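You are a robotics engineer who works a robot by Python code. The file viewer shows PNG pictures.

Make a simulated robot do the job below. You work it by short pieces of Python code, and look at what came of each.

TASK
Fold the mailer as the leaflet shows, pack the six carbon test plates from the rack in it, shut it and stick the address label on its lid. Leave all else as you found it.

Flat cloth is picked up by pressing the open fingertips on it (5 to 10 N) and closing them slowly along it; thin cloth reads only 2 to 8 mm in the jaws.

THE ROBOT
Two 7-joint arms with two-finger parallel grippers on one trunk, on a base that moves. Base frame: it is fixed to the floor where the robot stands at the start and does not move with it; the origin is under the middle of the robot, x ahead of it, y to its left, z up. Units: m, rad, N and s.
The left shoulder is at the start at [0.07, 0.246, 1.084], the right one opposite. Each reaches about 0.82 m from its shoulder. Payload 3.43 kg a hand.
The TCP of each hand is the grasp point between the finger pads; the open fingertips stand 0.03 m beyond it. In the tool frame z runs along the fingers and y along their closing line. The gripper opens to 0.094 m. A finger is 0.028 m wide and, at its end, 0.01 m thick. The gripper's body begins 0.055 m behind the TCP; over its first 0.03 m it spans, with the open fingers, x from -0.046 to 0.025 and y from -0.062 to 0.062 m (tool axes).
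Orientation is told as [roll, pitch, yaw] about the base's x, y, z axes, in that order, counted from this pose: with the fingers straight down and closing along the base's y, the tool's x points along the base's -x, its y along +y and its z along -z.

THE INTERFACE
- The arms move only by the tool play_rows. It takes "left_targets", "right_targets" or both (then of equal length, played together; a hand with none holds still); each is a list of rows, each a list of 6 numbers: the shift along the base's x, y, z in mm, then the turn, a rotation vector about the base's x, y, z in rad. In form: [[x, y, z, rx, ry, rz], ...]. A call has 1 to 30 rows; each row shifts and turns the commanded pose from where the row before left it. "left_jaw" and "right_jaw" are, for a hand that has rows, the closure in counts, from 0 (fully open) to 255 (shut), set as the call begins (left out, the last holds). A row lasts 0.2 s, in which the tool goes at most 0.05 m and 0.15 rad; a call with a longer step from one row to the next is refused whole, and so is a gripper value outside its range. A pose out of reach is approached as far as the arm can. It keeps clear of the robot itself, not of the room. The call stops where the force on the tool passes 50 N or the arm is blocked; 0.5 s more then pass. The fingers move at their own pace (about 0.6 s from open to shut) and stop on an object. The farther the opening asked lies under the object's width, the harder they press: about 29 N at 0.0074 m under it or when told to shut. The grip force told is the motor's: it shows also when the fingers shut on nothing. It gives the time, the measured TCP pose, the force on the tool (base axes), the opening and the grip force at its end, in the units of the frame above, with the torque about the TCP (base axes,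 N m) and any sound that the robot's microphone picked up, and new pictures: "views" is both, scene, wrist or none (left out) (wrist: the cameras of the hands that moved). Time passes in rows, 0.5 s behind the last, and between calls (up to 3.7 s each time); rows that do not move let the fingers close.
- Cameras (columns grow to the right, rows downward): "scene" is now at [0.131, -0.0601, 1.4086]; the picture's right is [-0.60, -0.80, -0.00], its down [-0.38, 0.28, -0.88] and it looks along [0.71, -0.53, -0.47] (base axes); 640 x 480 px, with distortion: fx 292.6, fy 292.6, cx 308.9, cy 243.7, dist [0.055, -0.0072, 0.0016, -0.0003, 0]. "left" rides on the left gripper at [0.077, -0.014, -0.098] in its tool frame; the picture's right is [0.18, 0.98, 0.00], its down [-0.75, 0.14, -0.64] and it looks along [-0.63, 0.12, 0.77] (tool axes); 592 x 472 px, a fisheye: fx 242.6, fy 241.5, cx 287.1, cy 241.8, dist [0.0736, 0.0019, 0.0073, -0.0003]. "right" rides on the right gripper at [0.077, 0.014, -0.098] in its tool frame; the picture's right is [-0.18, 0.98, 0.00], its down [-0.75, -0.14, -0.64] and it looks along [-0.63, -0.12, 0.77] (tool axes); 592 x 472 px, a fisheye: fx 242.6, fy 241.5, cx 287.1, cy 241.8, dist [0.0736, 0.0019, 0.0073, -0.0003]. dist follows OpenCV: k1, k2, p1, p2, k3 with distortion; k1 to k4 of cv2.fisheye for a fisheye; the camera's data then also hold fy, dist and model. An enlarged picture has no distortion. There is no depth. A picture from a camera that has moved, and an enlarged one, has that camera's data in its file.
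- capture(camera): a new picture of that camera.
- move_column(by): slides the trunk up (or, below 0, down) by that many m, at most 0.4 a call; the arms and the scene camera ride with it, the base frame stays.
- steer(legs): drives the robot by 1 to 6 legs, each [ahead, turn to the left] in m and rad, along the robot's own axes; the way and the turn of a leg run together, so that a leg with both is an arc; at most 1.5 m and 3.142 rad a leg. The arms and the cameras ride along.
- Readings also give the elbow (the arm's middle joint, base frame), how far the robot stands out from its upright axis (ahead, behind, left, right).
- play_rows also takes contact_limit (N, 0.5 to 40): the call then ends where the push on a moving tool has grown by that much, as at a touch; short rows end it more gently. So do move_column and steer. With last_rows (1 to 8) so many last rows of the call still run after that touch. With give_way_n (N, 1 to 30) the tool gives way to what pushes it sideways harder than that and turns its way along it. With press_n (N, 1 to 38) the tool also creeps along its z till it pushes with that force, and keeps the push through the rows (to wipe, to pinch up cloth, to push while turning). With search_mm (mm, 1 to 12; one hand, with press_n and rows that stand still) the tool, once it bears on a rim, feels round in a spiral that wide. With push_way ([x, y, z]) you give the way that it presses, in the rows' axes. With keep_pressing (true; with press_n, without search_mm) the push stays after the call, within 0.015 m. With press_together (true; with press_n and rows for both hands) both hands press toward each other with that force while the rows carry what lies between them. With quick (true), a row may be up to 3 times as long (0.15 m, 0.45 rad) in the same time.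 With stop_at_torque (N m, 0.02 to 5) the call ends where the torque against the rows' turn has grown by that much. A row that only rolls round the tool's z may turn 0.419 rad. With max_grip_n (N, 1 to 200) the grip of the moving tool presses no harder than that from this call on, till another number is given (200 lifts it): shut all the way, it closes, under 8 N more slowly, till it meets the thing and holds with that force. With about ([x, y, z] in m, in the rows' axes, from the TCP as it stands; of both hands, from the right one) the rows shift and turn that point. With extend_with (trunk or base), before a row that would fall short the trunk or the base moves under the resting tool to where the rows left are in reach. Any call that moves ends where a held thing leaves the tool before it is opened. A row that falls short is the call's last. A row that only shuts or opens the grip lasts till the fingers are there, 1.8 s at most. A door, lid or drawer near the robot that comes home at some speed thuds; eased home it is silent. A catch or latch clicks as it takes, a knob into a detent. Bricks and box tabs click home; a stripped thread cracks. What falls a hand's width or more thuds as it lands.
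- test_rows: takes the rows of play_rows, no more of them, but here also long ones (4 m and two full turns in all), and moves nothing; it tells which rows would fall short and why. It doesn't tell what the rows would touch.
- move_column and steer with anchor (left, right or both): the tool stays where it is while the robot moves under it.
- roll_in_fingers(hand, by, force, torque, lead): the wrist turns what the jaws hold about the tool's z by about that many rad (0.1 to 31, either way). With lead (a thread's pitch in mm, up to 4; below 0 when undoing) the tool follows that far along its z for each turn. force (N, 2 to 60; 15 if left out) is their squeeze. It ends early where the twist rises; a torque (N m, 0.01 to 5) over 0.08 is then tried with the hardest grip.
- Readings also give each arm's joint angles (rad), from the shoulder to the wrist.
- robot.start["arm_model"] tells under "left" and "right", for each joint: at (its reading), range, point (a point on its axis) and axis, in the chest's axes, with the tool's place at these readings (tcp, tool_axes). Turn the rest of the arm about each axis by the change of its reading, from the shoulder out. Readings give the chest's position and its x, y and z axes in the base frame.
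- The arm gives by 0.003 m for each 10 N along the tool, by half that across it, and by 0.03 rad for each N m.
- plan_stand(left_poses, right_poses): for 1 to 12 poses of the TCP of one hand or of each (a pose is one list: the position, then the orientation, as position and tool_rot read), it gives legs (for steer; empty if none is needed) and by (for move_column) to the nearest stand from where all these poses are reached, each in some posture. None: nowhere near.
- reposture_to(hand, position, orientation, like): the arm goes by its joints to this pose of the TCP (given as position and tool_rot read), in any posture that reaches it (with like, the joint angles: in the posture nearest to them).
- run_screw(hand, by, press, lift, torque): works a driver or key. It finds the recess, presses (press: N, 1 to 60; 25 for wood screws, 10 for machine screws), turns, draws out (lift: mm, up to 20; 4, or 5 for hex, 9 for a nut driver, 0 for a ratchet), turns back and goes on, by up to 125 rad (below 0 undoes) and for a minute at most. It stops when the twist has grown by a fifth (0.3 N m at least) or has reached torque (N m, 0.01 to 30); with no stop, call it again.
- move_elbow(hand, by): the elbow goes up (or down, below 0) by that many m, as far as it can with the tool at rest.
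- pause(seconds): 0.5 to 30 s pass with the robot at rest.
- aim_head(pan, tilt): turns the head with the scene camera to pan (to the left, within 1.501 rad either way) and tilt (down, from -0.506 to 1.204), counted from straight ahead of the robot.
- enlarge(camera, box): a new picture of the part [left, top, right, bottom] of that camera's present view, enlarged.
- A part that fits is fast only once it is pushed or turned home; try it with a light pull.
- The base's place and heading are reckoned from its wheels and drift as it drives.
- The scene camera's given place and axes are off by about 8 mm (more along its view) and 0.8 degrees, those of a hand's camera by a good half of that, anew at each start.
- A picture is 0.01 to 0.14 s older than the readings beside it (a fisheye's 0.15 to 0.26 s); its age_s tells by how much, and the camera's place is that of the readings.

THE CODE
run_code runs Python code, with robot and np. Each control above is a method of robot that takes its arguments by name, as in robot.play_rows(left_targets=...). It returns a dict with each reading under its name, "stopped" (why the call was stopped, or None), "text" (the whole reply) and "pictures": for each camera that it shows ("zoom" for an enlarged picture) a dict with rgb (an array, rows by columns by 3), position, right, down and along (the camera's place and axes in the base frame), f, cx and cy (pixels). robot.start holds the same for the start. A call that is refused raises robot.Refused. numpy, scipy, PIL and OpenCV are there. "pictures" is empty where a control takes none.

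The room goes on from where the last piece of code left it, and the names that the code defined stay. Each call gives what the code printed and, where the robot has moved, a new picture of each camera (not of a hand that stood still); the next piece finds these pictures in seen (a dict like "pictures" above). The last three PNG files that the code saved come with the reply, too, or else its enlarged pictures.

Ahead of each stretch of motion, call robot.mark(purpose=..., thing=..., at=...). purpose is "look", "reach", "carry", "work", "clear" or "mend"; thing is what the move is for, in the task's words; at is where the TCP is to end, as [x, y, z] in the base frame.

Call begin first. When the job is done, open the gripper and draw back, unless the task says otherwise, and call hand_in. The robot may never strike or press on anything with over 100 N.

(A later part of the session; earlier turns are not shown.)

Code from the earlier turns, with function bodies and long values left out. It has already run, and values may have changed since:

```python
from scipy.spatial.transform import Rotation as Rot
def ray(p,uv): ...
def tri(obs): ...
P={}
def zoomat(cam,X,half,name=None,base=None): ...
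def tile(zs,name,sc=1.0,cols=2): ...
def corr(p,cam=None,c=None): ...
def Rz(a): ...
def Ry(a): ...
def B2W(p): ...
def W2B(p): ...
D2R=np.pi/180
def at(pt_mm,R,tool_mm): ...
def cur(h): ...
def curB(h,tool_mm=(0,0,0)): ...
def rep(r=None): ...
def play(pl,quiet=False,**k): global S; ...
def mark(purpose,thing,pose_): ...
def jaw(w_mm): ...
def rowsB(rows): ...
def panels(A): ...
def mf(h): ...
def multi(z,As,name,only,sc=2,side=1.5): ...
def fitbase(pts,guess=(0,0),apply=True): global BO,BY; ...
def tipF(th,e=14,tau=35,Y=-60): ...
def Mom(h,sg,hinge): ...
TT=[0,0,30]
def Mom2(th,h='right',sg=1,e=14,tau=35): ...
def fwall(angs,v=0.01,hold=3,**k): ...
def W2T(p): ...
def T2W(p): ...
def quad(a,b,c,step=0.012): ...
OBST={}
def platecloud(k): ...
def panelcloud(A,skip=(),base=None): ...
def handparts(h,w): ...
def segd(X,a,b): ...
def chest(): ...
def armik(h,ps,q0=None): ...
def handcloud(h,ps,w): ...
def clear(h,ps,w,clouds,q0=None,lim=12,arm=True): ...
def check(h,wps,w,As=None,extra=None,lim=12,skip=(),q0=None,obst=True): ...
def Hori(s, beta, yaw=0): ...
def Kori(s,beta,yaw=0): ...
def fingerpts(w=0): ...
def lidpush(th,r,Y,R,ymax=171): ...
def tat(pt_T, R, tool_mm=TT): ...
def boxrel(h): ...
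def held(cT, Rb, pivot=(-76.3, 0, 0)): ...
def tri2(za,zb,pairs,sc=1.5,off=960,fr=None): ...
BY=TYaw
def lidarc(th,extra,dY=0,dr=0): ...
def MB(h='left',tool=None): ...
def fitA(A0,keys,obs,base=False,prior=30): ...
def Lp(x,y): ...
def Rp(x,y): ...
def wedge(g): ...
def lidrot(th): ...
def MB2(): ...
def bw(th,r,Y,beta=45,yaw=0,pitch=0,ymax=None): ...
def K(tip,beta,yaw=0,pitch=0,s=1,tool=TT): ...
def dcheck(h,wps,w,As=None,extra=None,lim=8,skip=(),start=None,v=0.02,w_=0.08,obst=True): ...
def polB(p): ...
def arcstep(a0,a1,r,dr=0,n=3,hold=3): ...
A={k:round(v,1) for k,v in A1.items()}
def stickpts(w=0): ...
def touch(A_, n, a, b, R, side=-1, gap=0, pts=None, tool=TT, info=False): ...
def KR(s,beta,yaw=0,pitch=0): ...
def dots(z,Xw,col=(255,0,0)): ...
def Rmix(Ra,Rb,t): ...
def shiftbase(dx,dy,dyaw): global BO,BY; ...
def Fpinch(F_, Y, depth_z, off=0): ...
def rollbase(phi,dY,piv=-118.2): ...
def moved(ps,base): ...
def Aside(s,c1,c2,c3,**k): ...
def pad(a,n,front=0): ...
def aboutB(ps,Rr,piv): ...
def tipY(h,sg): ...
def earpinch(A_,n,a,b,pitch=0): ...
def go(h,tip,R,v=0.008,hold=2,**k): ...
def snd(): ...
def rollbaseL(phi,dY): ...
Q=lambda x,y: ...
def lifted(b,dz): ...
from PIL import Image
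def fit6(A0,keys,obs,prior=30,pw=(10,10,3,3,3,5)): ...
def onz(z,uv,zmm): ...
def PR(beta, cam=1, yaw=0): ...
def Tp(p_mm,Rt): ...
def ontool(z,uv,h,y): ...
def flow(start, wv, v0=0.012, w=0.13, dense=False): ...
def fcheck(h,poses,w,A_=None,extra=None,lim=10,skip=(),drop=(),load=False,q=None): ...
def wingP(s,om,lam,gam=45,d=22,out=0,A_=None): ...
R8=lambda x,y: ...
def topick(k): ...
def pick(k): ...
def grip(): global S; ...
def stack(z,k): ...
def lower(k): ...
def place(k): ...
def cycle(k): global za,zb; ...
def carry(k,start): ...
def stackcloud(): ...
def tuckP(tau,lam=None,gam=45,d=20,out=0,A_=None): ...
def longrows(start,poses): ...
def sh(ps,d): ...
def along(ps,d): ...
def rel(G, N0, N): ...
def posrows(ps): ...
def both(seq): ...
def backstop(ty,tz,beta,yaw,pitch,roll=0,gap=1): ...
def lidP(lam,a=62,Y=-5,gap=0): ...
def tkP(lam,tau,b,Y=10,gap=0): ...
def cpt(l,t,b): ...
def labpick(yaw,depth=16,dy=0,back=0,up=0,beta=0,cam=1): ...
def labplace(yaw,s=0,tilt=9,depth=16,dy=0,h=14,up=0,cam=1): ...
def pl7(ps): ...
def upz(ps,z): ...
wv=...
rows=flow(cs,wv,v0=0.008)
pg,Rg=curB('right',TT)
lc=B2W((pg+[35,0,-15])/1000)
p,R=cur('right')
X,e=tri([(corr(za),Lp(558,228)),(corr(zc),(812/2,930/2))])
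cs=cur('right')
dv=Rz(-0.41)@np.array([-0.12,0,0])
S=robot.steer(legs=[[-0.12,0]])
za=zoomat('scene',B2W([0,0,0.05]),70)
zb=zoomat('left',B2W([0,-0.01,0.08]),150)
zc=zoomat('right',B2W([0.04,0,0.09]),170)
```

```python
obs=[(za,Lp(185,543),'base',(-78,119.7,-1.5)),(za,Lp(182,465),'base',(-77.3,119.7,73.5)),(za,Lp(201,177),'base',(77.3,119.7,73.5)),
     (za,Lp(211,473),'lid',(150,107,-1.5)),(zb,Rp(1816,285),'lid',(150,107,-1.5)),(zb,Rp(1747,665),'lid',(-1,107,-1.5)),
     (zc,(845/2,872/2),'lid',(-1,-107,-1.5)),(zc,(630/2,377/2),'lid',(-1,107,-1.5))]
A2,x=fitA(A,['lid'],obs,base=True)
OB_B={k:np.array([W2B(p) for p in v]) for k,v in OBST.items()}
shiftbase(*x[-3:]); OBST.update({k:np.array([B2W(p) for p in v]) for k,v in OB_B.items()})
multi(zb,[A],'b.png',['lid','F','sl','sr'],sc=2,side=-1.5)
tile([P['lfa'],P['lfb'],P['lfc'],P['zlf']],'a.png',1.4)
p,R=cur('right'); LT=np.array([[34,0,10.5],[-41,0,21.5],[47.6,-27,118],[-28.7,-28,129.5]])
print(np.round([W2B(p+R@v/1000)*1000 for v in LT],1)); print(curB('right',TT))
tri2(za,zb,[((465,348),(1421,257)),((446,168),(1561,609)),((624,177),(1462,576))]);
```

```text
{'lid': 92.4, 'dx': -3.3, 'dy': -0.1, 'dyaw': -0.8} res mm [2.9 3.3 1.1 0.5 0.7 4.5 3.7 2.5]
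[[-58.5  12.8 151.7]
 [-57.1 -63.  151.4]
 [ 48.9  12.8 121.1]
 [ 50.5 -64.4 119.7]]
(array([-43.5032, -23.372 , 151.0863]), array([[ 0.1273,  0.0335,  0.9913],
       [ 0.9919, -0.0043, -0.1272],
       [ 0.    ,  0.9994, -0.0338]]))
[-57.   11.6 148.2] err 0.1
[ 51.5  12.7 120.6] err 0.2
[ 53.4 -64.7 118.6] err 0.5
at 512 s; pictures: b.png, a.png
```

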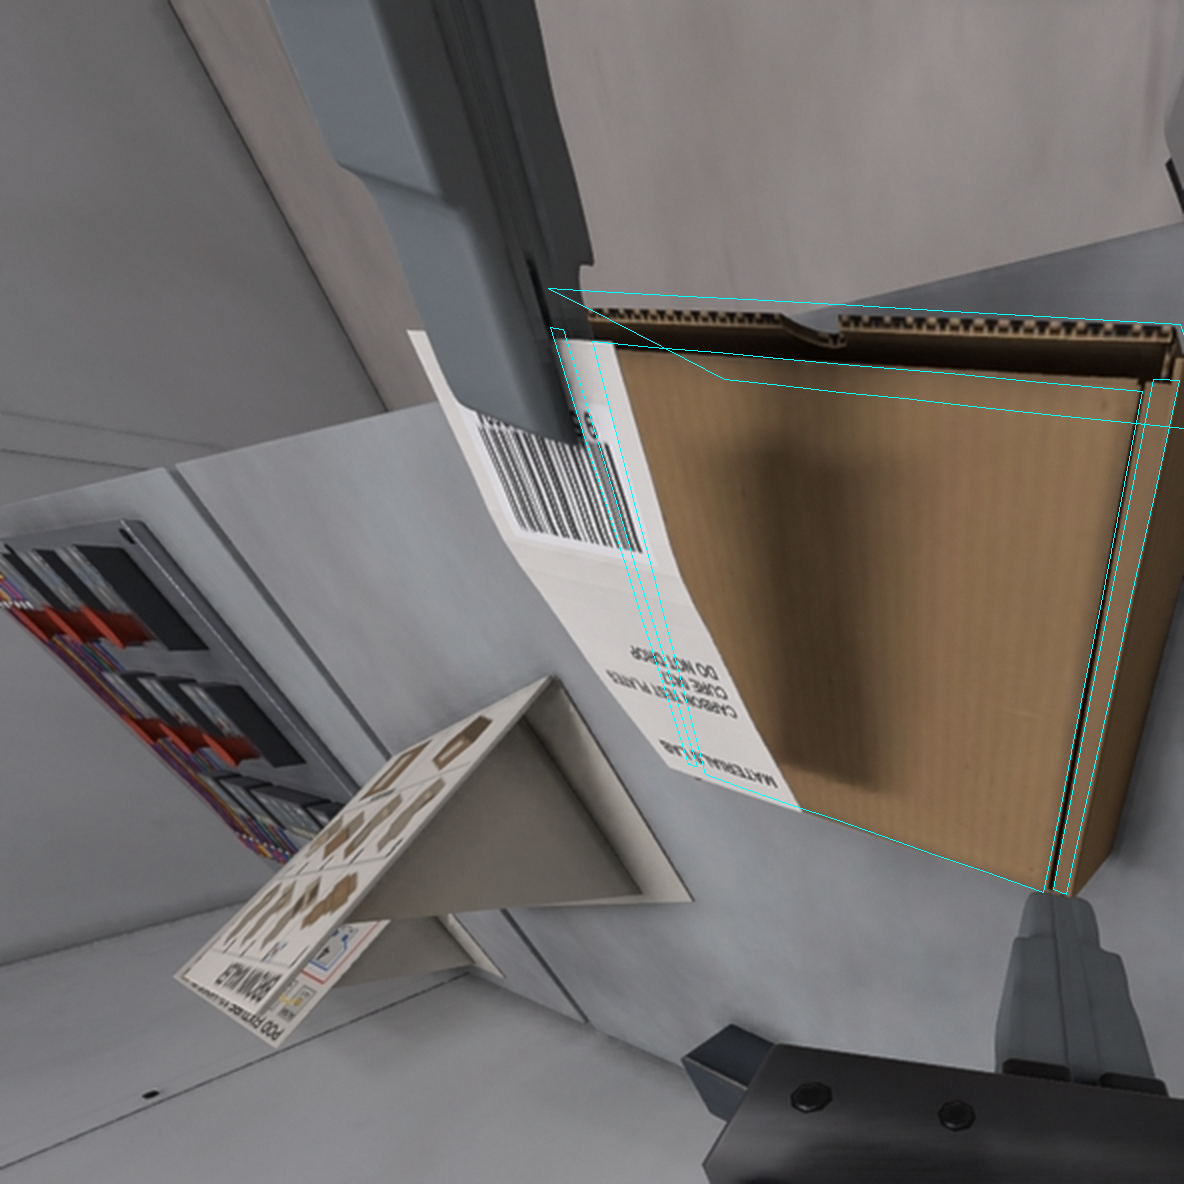

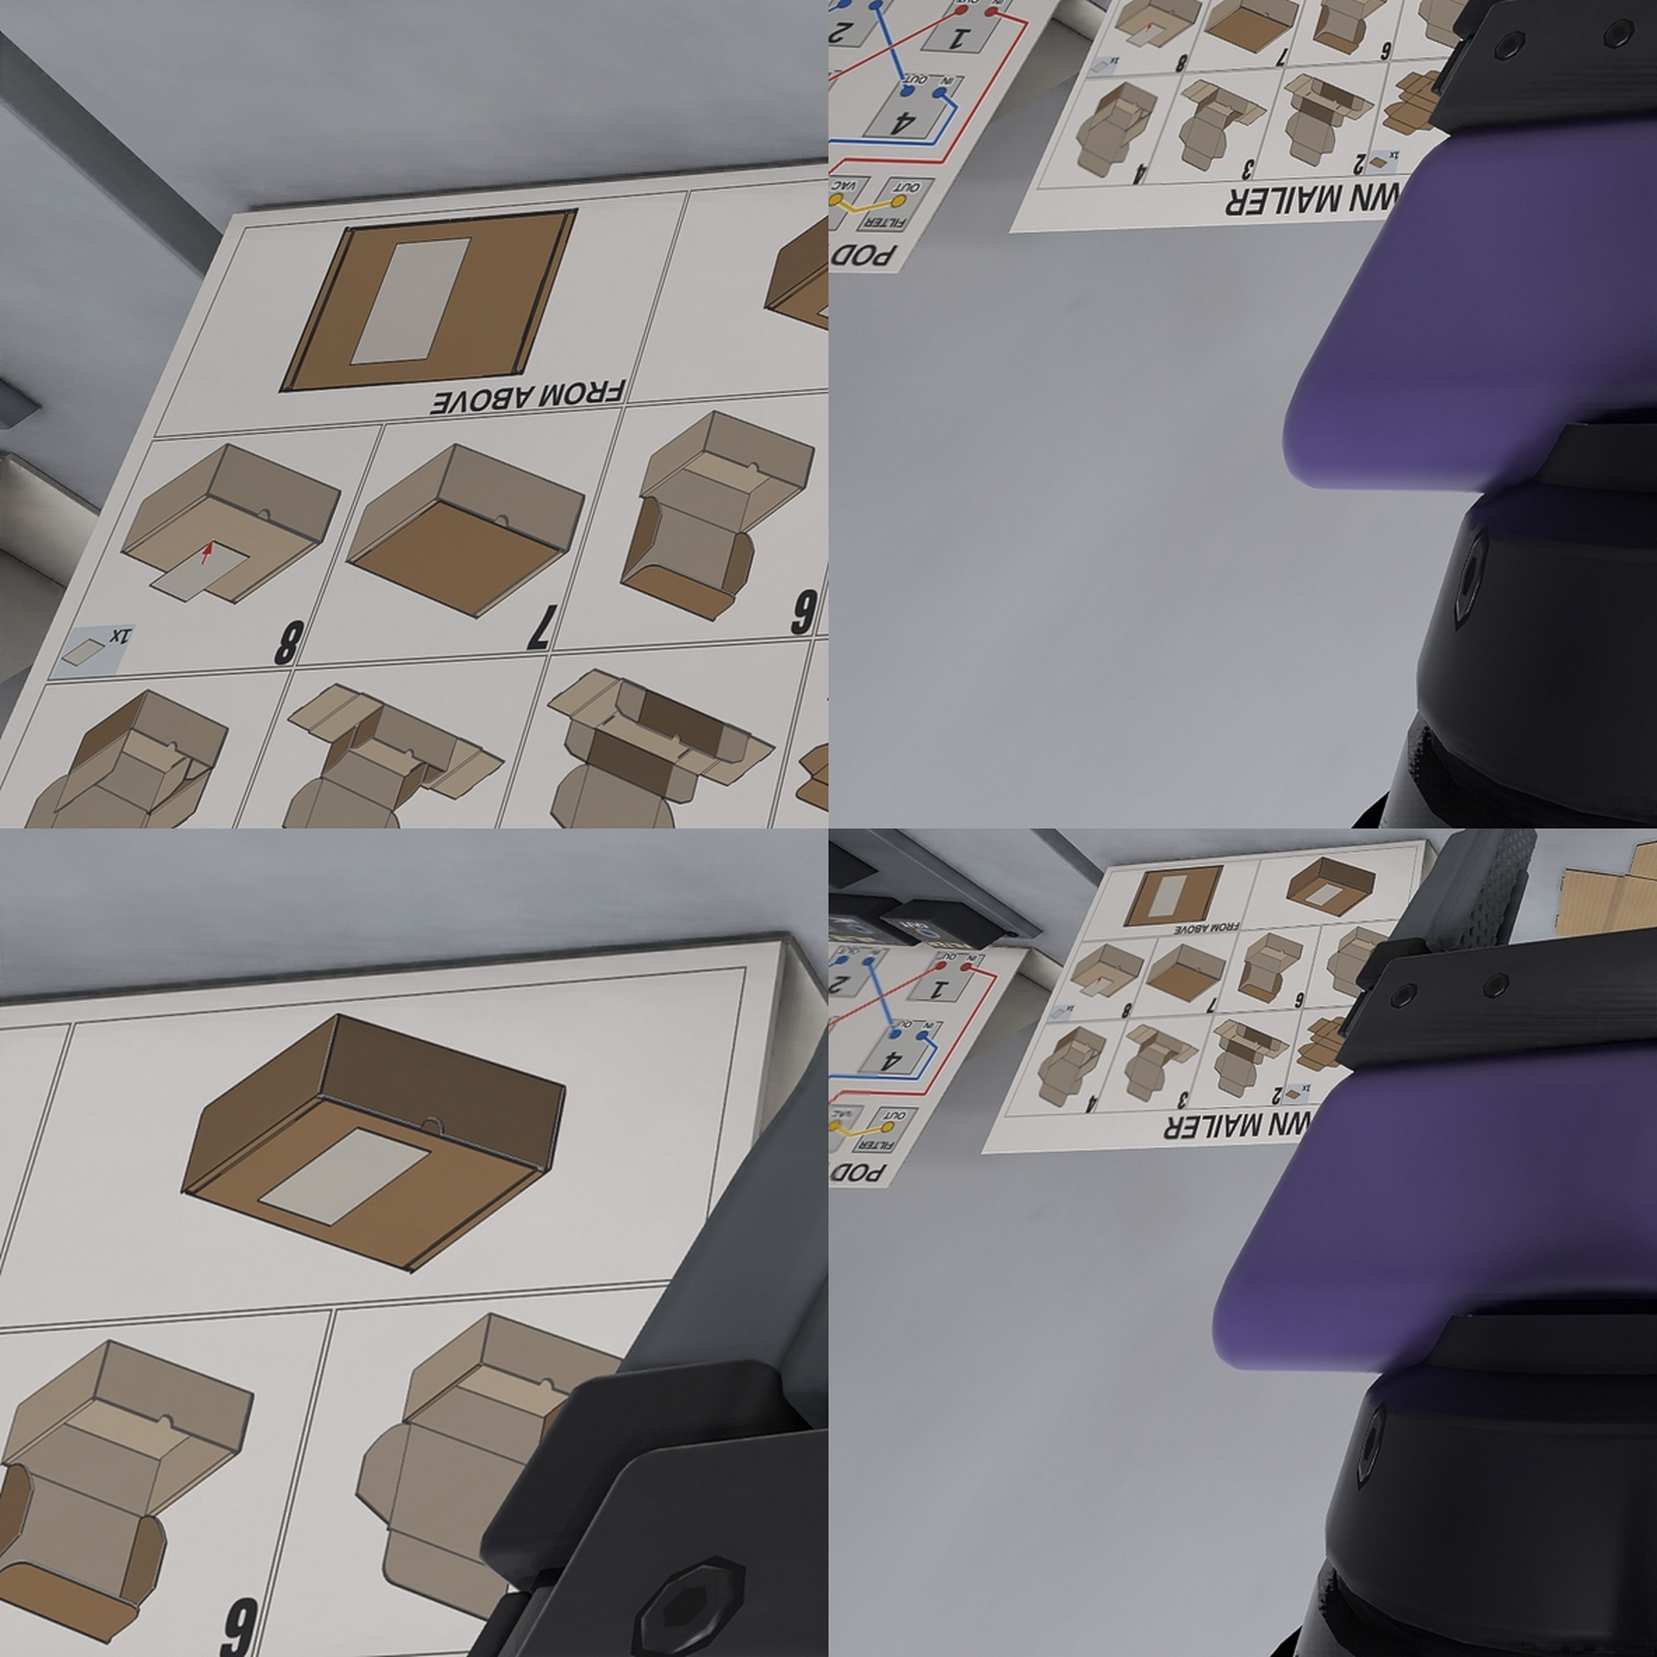

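```python
def onlid(z,uv,up=0):
    zc_=corr(z); M=panels(A)['lid'][0]; o=W2B(zc_['position'])*1000; d=Rz(-BY)@ray(zc_,np.array(uv,float))[0]
    n=M[:3,2]; p0=(M@[0,0,-1.5-up,1])[:3]; return o+d*((p0-o)@n)/(d@n)
print('scene');  print(np.round([onlid(za,Lp(*u)) for u in [(211,473),(340,477),(470,482),(226,184),(445,191)]],1))
print('left');  print(np.round([onlid(zb,np.array(u)/2) for u in [(1140,379),(880,365),(615,350),(1047,890),(803,811)]],1))
print('right');  print(np.round([onlid(zc,np.array(u)/2) for u in [(630,377),(845,872),(0,258),(0,298),(600,897),(760,1046),(806,1040)]],1))
```

```text
scene
[[-73.6 106.8  65.8]
 [-72.3  52.8  65.8]
 [-71.5  -1.7  65.9]
 [ 73.9 108.8  72.5]
 [ 76.1   6.4  72.6]]
left
[[-74.3 105.8  65.8]
 [-72.8  21.3  65.8]
 [-70.8 -95.7  65.9]
 [ 75.  108.9  72.5]
 [ 78.  -36.3  72.7]]
right
[[  79.5  109.6   72.7]
 [  79.8 -112.9   72.8]
 [ -67.2  108.6   66.1]
 [ -71.   105.4   65.9]
 [ -72.6    9.8   65.8]
 [ -70.5  -81.7   65.9]
 [ -48.3 -118.7   66.9]]
at 512 s; pictures: none, as the robot has not moved
```

```python
shiftbase(0.4,0,1.0); A['F']=88
NC=[-3.5,0,16]
p,R=cur('right'); Lb=np.array([W2B(p+R@v/1000)*1000 for v in LT]); print(np.round(Lb,1)); pg,Rg=curB('right',TT); print(np.degrees(np.arctan2(Rg[1,2],Rg[0,2])))
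yH=-8.0
def RH(b): return Ry(b*D2R)@PR(0,1,yH)
print(np.round([RH(0)@(v-NC) for v in LT],1))
wv=[(at([-49,-20.3,126],RH(4),NC),0.012),(at([-47.5,-20,110.5],RH(6),NC),0.007),(at([-51.8,-20,98],RH(10),NC),0.006),(at([-54.3,-20,87],RH(15),NC),0.004)]
cs=cur('right'); fcheck('right',flow(cs,wv,dense=True),0,A,lim=15,drop=('label',))
rows=flow(cs,wv,v0=0.008); t_=robot.test_rows(right_targets=rows[:30])['text']; print(len(rows),t_)
if 'every row' in t_:
    mark('carry','address label',wv[-1][0]); play({'right_targets':rows})
    print(curB('right',NC)[0])
    za=zoomat('scene',B2W([0,0,0.06]),55); zb=zoomat('left',B2W([0,-0.02,0.075]),110)
    tile([za,zb],'a.png',1.5)
    zc=zoomat('right',B2W([-0.02,-0.02,0.08]),110); Image.fromarray(zc['rgb']).resize((1184,1184),Image.LANCZOS).save('b.png')
```

```text
[[-58.7  13.9 151.7]
 [-58.6 -61.9 151.4]
 [ 48.7  11.9 121.1]
 [ 49.  -65.2 119.7]]
-8.314507994788107
[[ -0.2  37.9   0. ]
 [  0.2 -37.9   0. ]
 [108.1  36.4 -27. ]
 [108.9 -40.8 -28. ]]
right 6 pts noik 0 q_end [ 1.87 -0.05  0.5   2.25 -0.36  2.28  0.44] fing-/F:6@5 fing-/lid:7@5 tip-/lid:8@5 fing-/tuck:11@5
9 every row is in reach
l B [ 49.1 146.2 176. ] z [ 0.05  -0.404 -0.913] x [-0.996  0.044 -0.074] F [0.8 0.2 0.4] T [-0.02  0.01  0.02] w 0.0002 g 23.1 q [ 1.33  0.54  1.82  1.56 -1.12 -1.57  1.35]
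r B [-67. -14.  89.] z [ 0.956 -0.139 -0.259] x [ 0.136  0.99  -0.03 ] F [ 1.1 -0.  -0.5] T [-0.03 -0.   -0.01] w 0.0 g 29.0 q [ 1.87 -0.06  0.49  2.25 -0.36  2.27  0.45]
t 514.8 stopped None chest z 1.2239 ["right joints allow a turn about the tool's z of: [3.491, -1.222]", 'stops so far: 3, the hardest at 97 N']
[-52.19   -19.7156  84.9658]
at 515 s; pictures: scene, right, a.png, b.png
```

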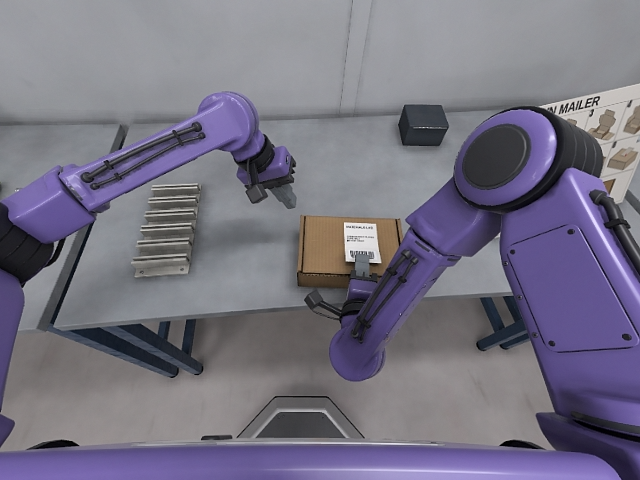

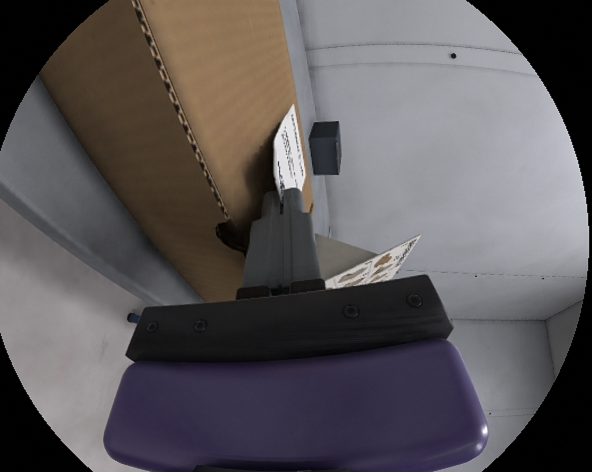

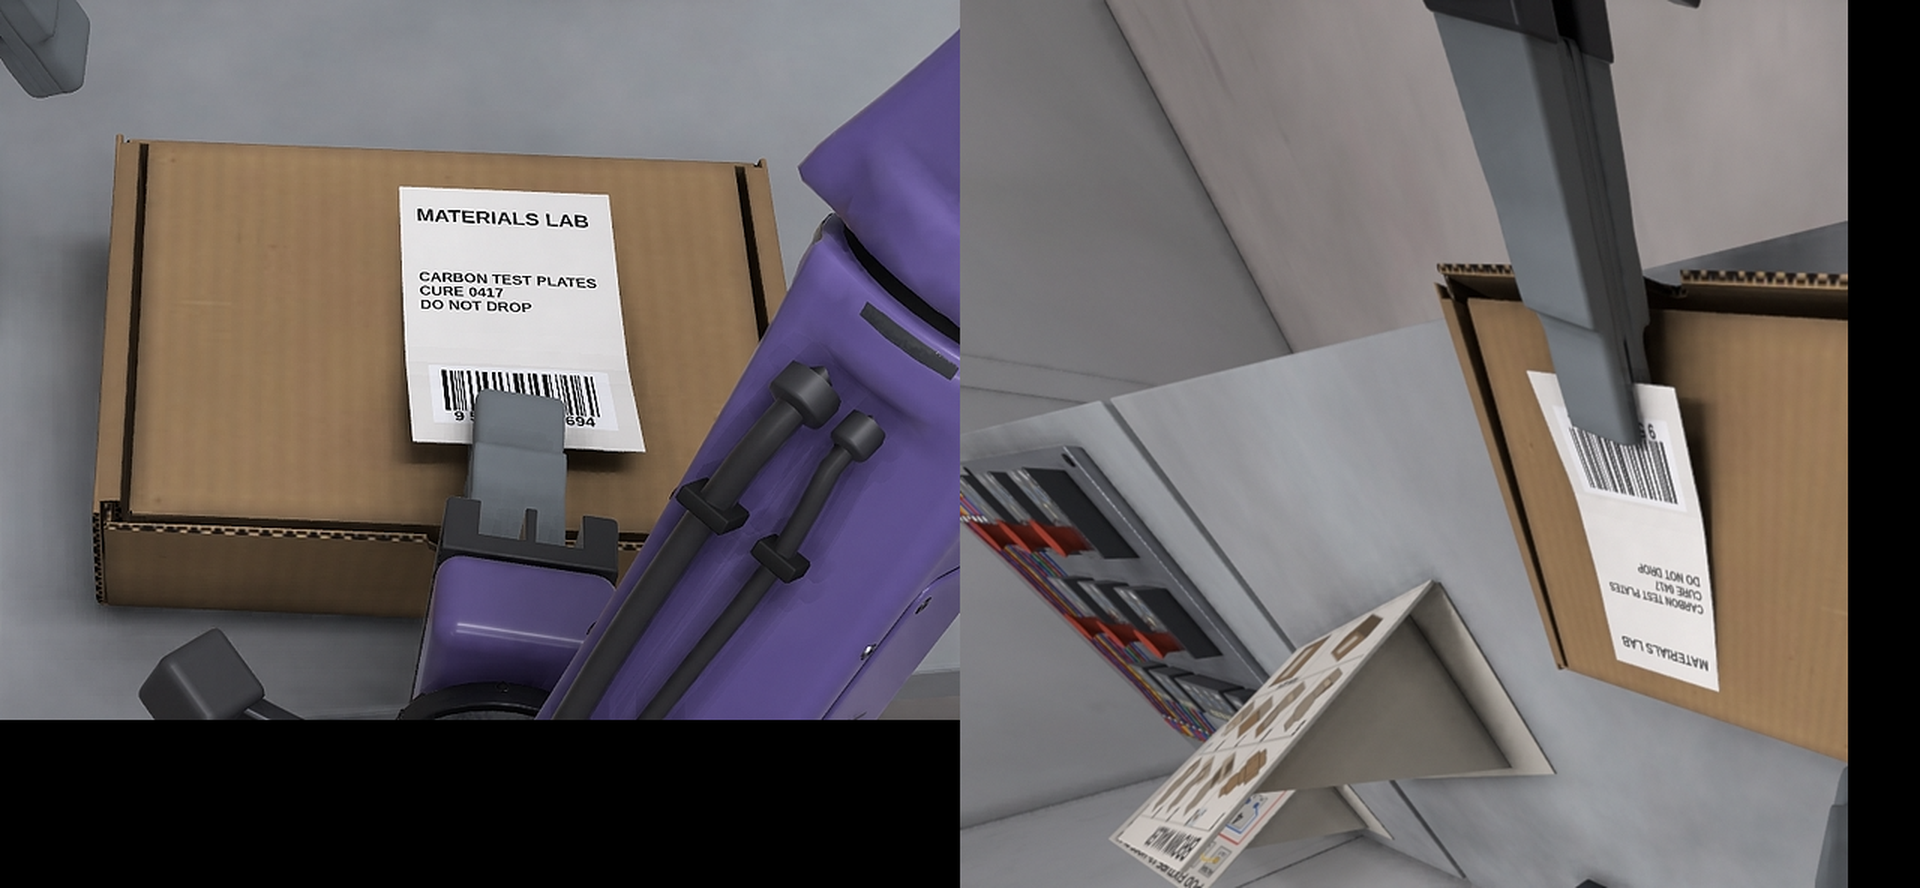

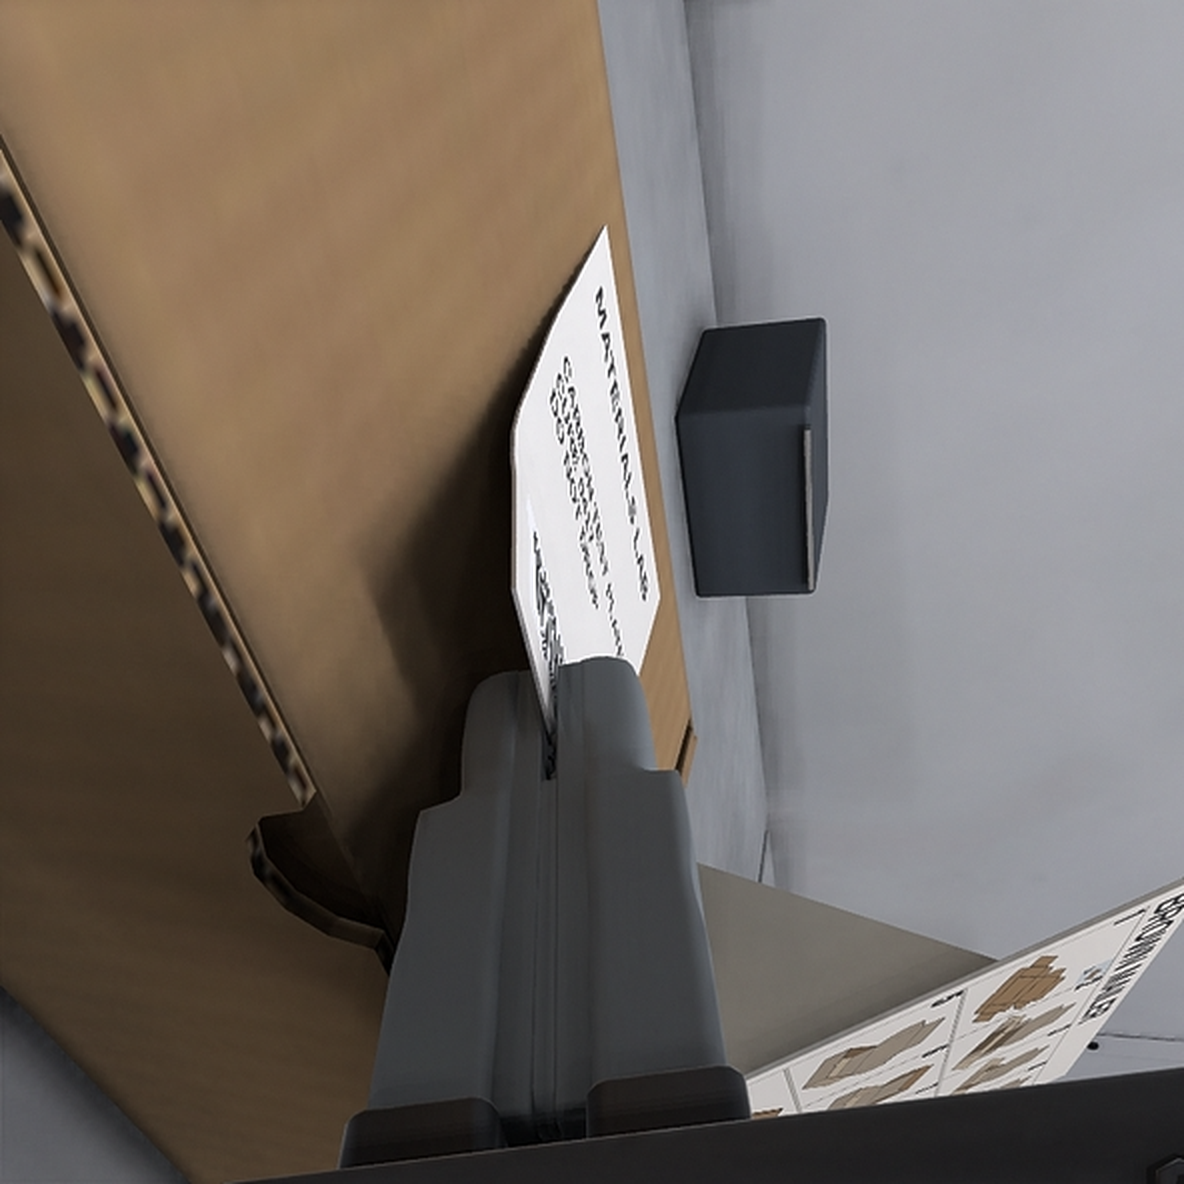

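```python
print('far corners',np.round([onlid(za,Lp(*u),0.5) for u in [(399,186),(608,195)]],1))
print('lid back corners',np.round([onlid(za,Lp(*u)) for u in [(149,142),(735,164),(131,511)]],1))
tri2(za,zb,[((399,186),(1719,691)),((608,195),(1617,659)),((413,441),(1675,387)),((645,452),(1527,371))]);
def lidz(X): return 72.6-(76.3-X)*np.tan(2.6*D2R)
Rv=Ry(-2.6*D2R)@KR(1,90); print(np.round(Rv,3))
def LP(X,h,Y=-21): return at([X,Y,lidz(X)+h],Rv,TT)
cl_=cur('left'); Rl=curB('left')[1]
wvl=[(at([46,55,140],Rmix(Rl,Rv,0.55),TT),0.035),(LP(42,28,-12),0.02),(LP(42,7),0.006)]
p,R=cur('right'); q_,ok_,J_=armik('right',cur('right')); print('elbow',np.round(W2B(np.array(S['right_elbow']))*1000),np.round(W2B(J_[3])*1000))
wr=p-R[:,2]*0.195; el=np.array(S['right_elbow']); sp=Rot.random(60,random_state=1).apply([0,0,1])
fore=np.concatenate([wr+(el-wr)*t+sp*(0.05+0.02*t) for t in np.linspace(0,1,12)])
fcheck('left',flow(cl_,wvl,dense=True),30,A,extra={'rh':handcloud('right',cur('right'),0),'rfore':fore},lim=50,drop=('label',))
rowsl=flow(cl_,wvl); print(len(rowsl),robot.test_rows(left_targets=rowsl)['text'])
```

```text
far corners [[ 60.8  16.1  72.4]
 [ 60.1 -59.7  72.4]]
lid back corners [[  76.6  107.5   72.6]
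 [  76.2 -107.7   72.6]
 [ -71.3  107.7   65.9]]
[61.4 15.9 72.2] err 0.3
[ 61.3 -60.1  71.5] err 0.4
[-50.9  16.   84.6] err 0.6
[-51.1 -59.9  83.7] err 0.8
[[-0.999  0.     0.045]
 [ 0.     1.    -0.   ]
 [-0.045 -0.    -0.999]]
elbow [-131. -105.  431.] [-133. -106.  430.]
left 16 pts noik 0 q_end [ 1.42 -0.25  1.55  0.83 -1.18 -1.76  1.61] tip+/lid:8@15 tip-/lid:8@15 tip+/B:22@15 tip-/B:22@15 fing+/lid:25@15 fing-/lid:25@15 fing+/B:32@15 fing-/B:32@15
9 every row is in reach
at 515 s; pictures: scene
```

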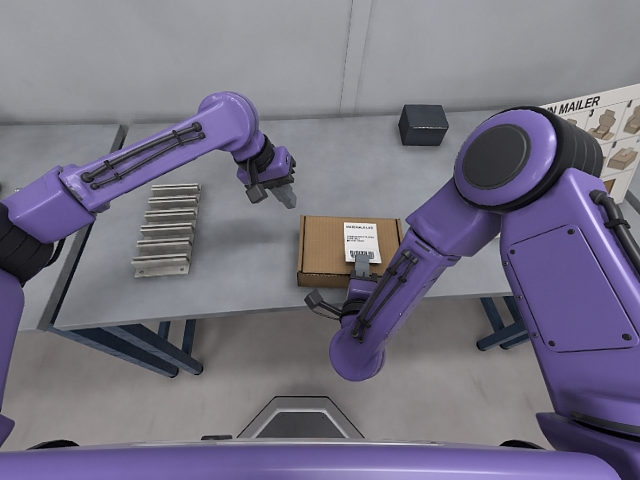

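```python
wvl=[(at([46,55,140],Rmix(Rl,Rv,0.55),TT),0.035),(LP(42,28,-13),0.02),(LP(42,4.5,-22),0.005)]
rowsl=flow(cl_,wvl); mark('reach','address label',LP(42,0,-22))
play({'left_targets':rowsl},left_jaw=jaw(28),quiet=True); print(curB('left',TT)[0],mf('left'),S['stopped'])
mark('work','address label',LP(42,0,-22))
play({'left_targets':[[0]*6]*5},press_n=9,keep_pressing=True); print(curB('left',TT)[0],lidz(42))
za=zoomat('scene',B2W([0,0,0.06]),55); zb=zoomat('right',B2W([0.0,-0.02,0.08]),110)
tile([za,zb],'a.png',1.5)
```

```text
[ 42.7278 -19.7599  76.4293] [ 0.49 -0.1   0.3 ] None
l B [ 41.4 -19.9 102.9] z [ 0.044  0.001 -0.999] x [-0.999  0.001 -0.044] F [-0.5  1.4  9.8] T [-0.03  0.14  0.03] w 0.028 g 0.0 q [ 1.42 -0.26  1.52  0.82 -1.18 -1.74  1.59]
r B [-67.3 -14.1  89. ] z [ 0.956 -0.139 -0.257] x [ 0.136  0.99  -0.032] F [ 2.5 -0.9  0.2] T [-0.07  0.   -0.04] w 0.0 g 28.9 q [ 1.86 -0.06  0.49  2.24 -0.36  2.27  0.45]
t 518.9 stopped None chest z 1.2277 ['left_mean force: [0.43, 0.45, 6.25]', 'left_still pressing with: 9', 'right_mean force: [1.33, -1.18, -0.21]', "left joints allow a turn about the tool's z of: [4.538, -1.396]", 'stops so far: 3, the hardest at 97 N']
[ 42.7279 -19.8525  72.9291] 71.0424461141439
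at 519 s; pictures: scene, left, a.png
```

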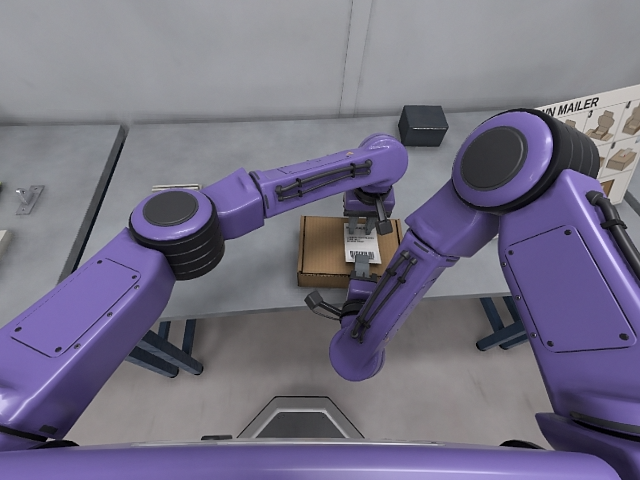

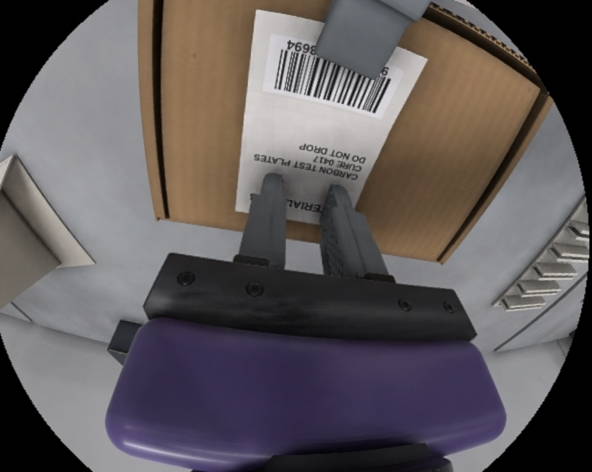

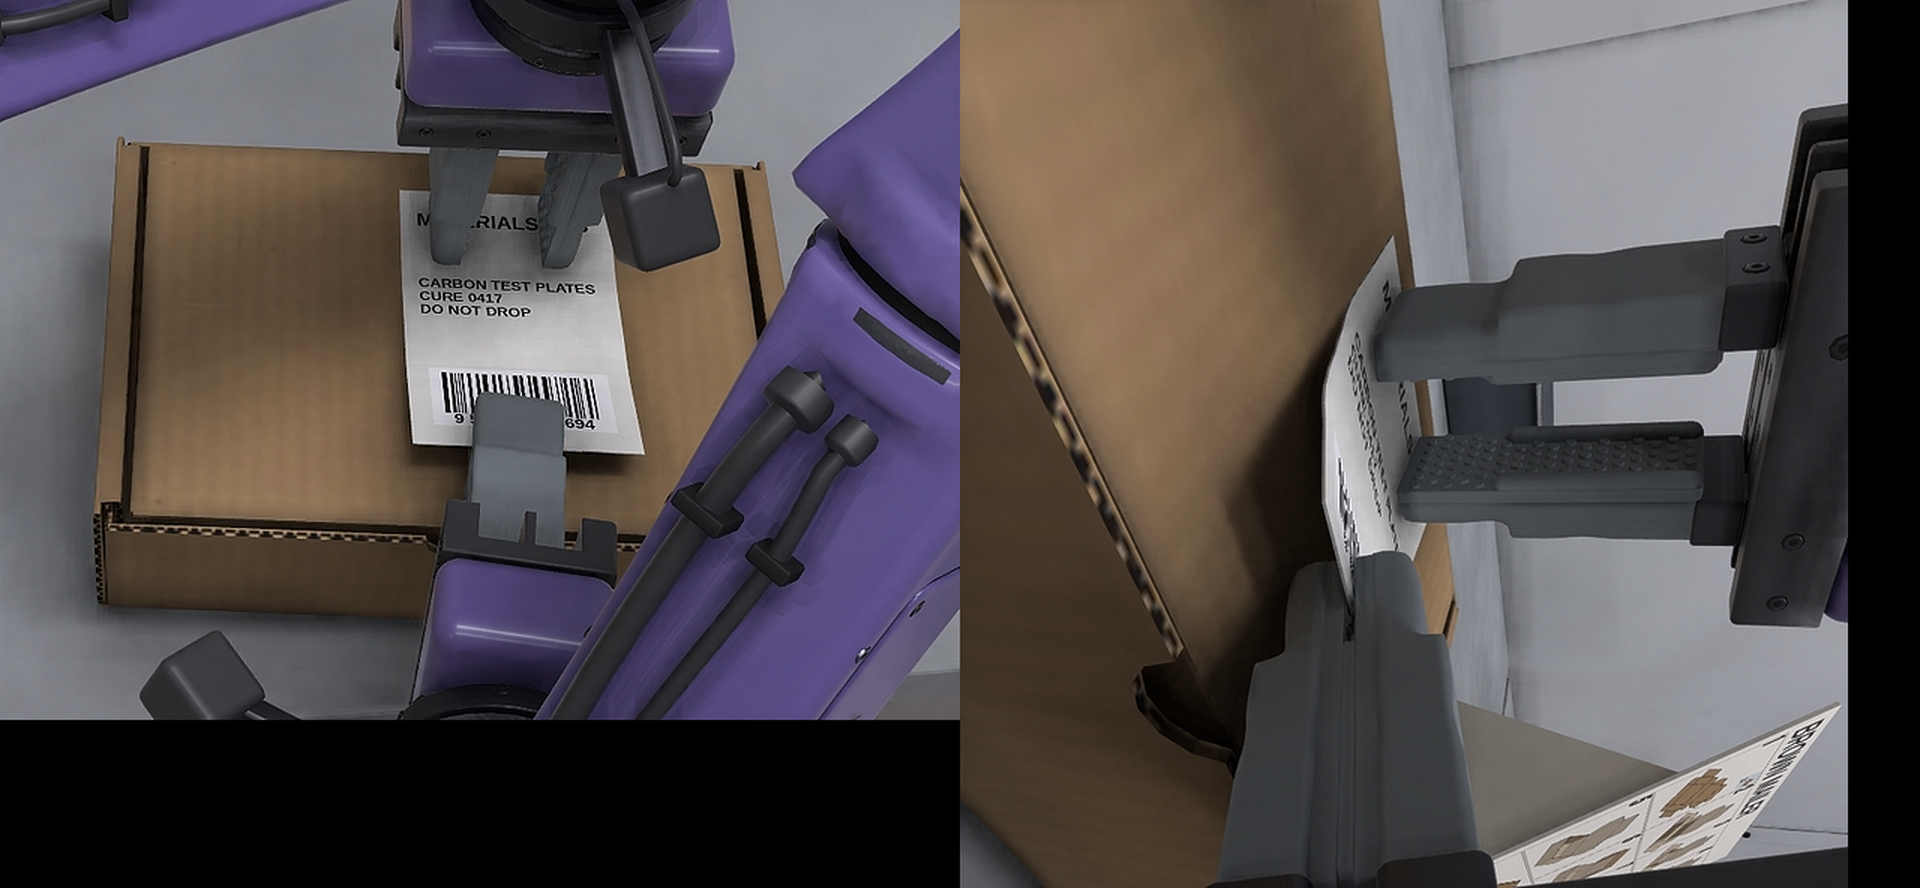

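```python
cs=cur('right'); pg,Rg=curB('right',TT)
wv=[(at(pg+[-14,2,6],Rg,TT),0.008),(at(pg+[-40,2,15],Rg,TT),0.012)]
st=at(pg+[0,0,2],Rg,TT)
rows=rowsB([[0,0,1,0,0,0]]*2)+flow(st,wv,v0=0.003)
t_=robot.test_rows(right_targets=rows)['text']; print(len(rows),t_)
if 'every row' in t_:
    mark('clear','address label',wv[-1][0]); play({'right_targets':rows},right_jaw=jaw(7))
    za=zoomat('scene',B2W([0,0,0.06]),55); zb=zoomat('right',B2W([0.0,-0.02,0.08]),110)
    tile([za,zb],'a.png',1.5)
```

```text
8 every row is in reach
l B [ 41.3 -19.9 102.9] z [ 0.046  0.    -0.999] x [-0.999 -0.    -0.046] F [0.8 1.3 8.8] T [-0.06  0.1   0.  ] w 0.028 g 0.2 q [ 1.42 -0.26  1.52  0.82 -1.18 -1.73  1.59]
r B [-107.6  -11.5  105.1] z [ 0.956 -0.139 -0.257] x [ 0.136  0.99  -0.032] F [-0.5 -0.  -0.8] T [-0.02 -0.03 -0.03] w 0.0068 g 0.2 q [ 1.9  -0.16  0.52  2.35 -0.33  2.42  0.45]
t 521.0 stopped None chest z 1.2277 ['left_still pressing with: 9', "right joints allow a turn about the tool's z of: [3.665, -0.873]", 'stops so far: 3, the hardest at 97 N']
at 521 s; pictures: scene, right, a.png
```

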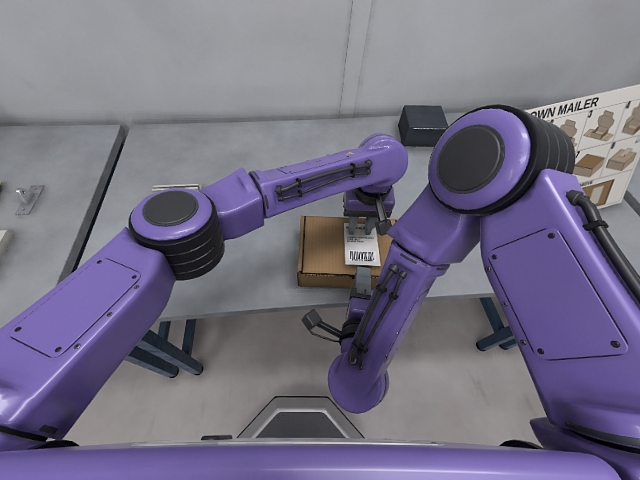

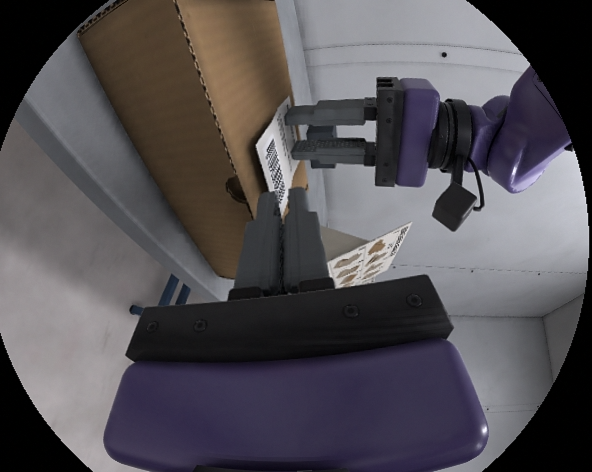

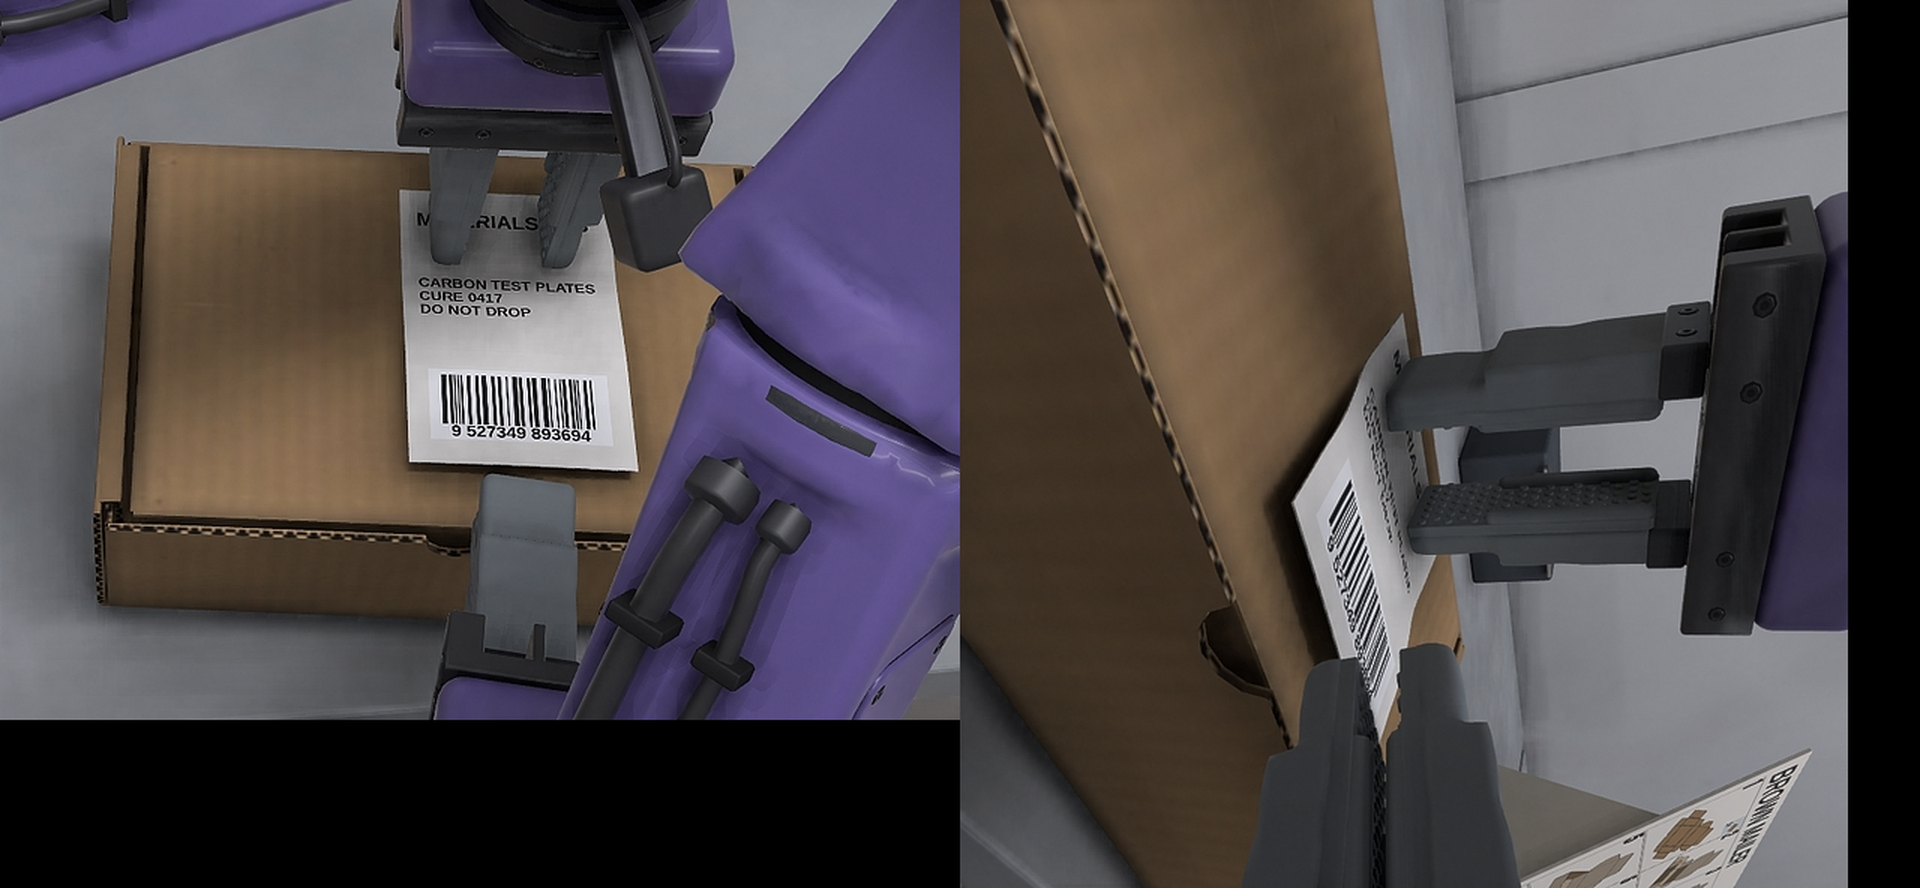

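```python
cs=cur('right'); pg,Rg=curB('right',TT)
def RE(b,y): return Rz(y*D2R)@PR(b,1,0)
midR=at([-62,-100,140],RE(14,14),TT); endR=at([-62,-205,175],RE(24,38),TT)
wvr=[(at([-74,-40,116],RE(14,-1),TT),0.02),(midR,0.025)]; wvr2=[(endR,0.012)]
rr=flow(cs,wvr,v0=0.008); rr2=flow(midR,wvr2,v0=0.025)
fcheck('right',flow(cs,wvr,dense=True),7,A,lim=30,drop=('label',)); fcheck('right',flow(midR,wvr2,dense=True),94,A,lim=30,drop=('label',))
t_=robot.test_rows(right_targets=rr+rr2)['text']; print(len(rr),len(rr2),t_)
cl_=cur('left'); pl_,Rl=curB('left',TT)
def hop(X0,X1): return [(LP(X0-2,11,-20.5),0.012),(LP((X0+X1)/2,17,-21),0.016),(LP(X1+2,13,-21.5),0.010),(LP(X1,6,-22),0.005)]
rl=flow(cl_,hop(42,3.5),v0=0.006); print(len(rl))
```

```text
right 8 pts noik 5 q_end [ 2.03 -0.34 -0.12  2.48 -0.88  2.32  0.97] tip-/F:13@0 tip-/lid:21@0 tip-/tuck:21@0 fing-/F:23@0 tip+/F:29@0
right 10 pts noik 7 q_end [ 2.36  0.07 -0.71  2.37 -1.85  1.87  1.21] tip-/ir:13@0 tip-/sr:13@0 tip-/F:14@0 tip-/or:14@0 tip-/efr:16@0 fing-/F:17@0 fing-/or:17@0 fing-/efr:18@0 fing-/sr:20@0 tip-/lid:20@0 tip-/tuck:21@0 fing-/ir:22@0 tip-/wr:22@0 fing-/lid:27@0
6 7 right hand would fall short: row 4, 5, 6, 7, 8, 9, 10, 11, 12, 13 (row 4: joint 4 at its end (1 is at the shoulder); short by 0.017 m and 0.052 rad; another posture of the arm reaches the last pose; with extend_with the robot looks for a place from which the rows are in reach)
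5
at 521 s; pictures: scene
```

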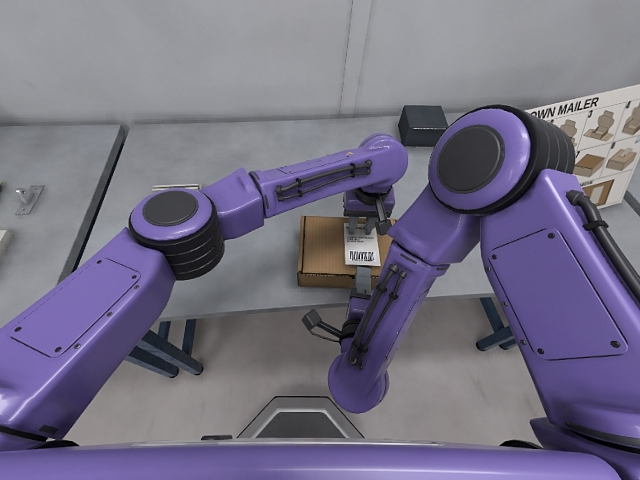

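```python
midR=at([-56,-100,142],RE(3,14),TT); endR=at([-50,-205,165],RE(10,38),TT)
wvr=[(at([-72,-42,117],RE(9,-1),TT),0.02),(midR,0.025)]; wvr2=[(endR,0.012)]
rr=flow(cs,wvr,v0=0.008); rr2=flow(midR,wvr2,v0=0.025)
fcheck('right',flow(cs,wvr,dense=True),7,A,lim=30,drop=('label',),extra={'lh':handcloud('left',LP(3.5,5,-22),28)}); fcheck('right',flow(midR,wvr2,dense=True),94,A,lim=30,drop=('label',),extra={'lh':handcloud('left',LP(-34,5,-22),28)})
t_=robot.test_rows(right_targets=rr+rr2)['text']; print(len(rr),len(rr2),t_)
if 'every row' in t_:
    n=max(len(rr),len(rl)); mark('reach','address label',LP(3.5,0,-22))
    play({'left_targets':pad(rl,n,n-len(rl)),'right_targets':pad(rr,n)},quiet=True); print(curB('left',TT)[0],mf('left'),S['stopped'])
    if not S['stopped']:
        mark('work','address label',LP(3.5,0,-22))
        play({'left_targets':[[0]*6]*6},press_n=10); print(curB('left',TT)[0],lidz(3.5))
    za=zoomat('scene',B2W([0,0,0.06]),55); zb=zoomat('right',B2W([0.0,-0.02,0.08]),110)
    tile([za,zb],'a.png',1.5)
```

```text
right 8 pts noik 0 q_end [ 1.95 -0.37 -0.12  2.46 -1.11  2.75  0.67] tip-/F:13@0 tip-/lid:21@0 tip-/tuck:21@0 fing-/F:23@0 tip+/F:29@0
right 9 pts noik 1 q_end [ 1.97 -0.03 -0.72  2.25 -2.14  2.74  0.64] fing-/F:9@0 fing-/ir:9@0 fing-/or:9@0 fing-/sr:9@0 fing-/efr:11@0 tip+/lh:11@0 tip-/ir:14@0 tip-/or:14@0 tip-/sr:14@0 tip-/F:15@0 fing+/lh:16@0 fing-/lid:16@0 fing-/tuck:16@0 tip-/efr:17@0
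6 7 every row is in reach
[  3.4639 -21.9852  72.1346] [ 1.94 -0.86  4.  ] None
l B [  1.9 -22.1 102. ] z [ 0.048  0.    -0.999] x [-0.999 -0.001 -0.048] F [ 3.7 -0.4 11.5] T [-0.04  0.04  0.02] w 0.0286 g 0.0 q [ 1.45 -0.17  1.48  1.07 -1.16 -1.72  1.75]
r B [ -85.3 -107.6  143.8] z [ 0.968  0.244 -0.056] x [-0.244  0.97  -0.004] F [ 0.2 -0.  -0.8] T [-0.02  0.    0.01] w 0.0068 g 0.1 q [ 1.96 -0.37 -0.12  2.48 -1.12  2.75  0.66]
t 524.1 stopped None chest z 1.2226 ['left_mean force: [2.9, -1.22, 8.73]', 'right_mean force: [0.18, -0.08, -0.01]', "left joints allow a turn about the tool's z of: [4.712, -1.571]", 'stops so far: 3, the hardest at 97 N']
[  3.3733 -22.0575  72.0346] 69.29417134430543
at 524 s; pictures: scene, right, left, a.png
```

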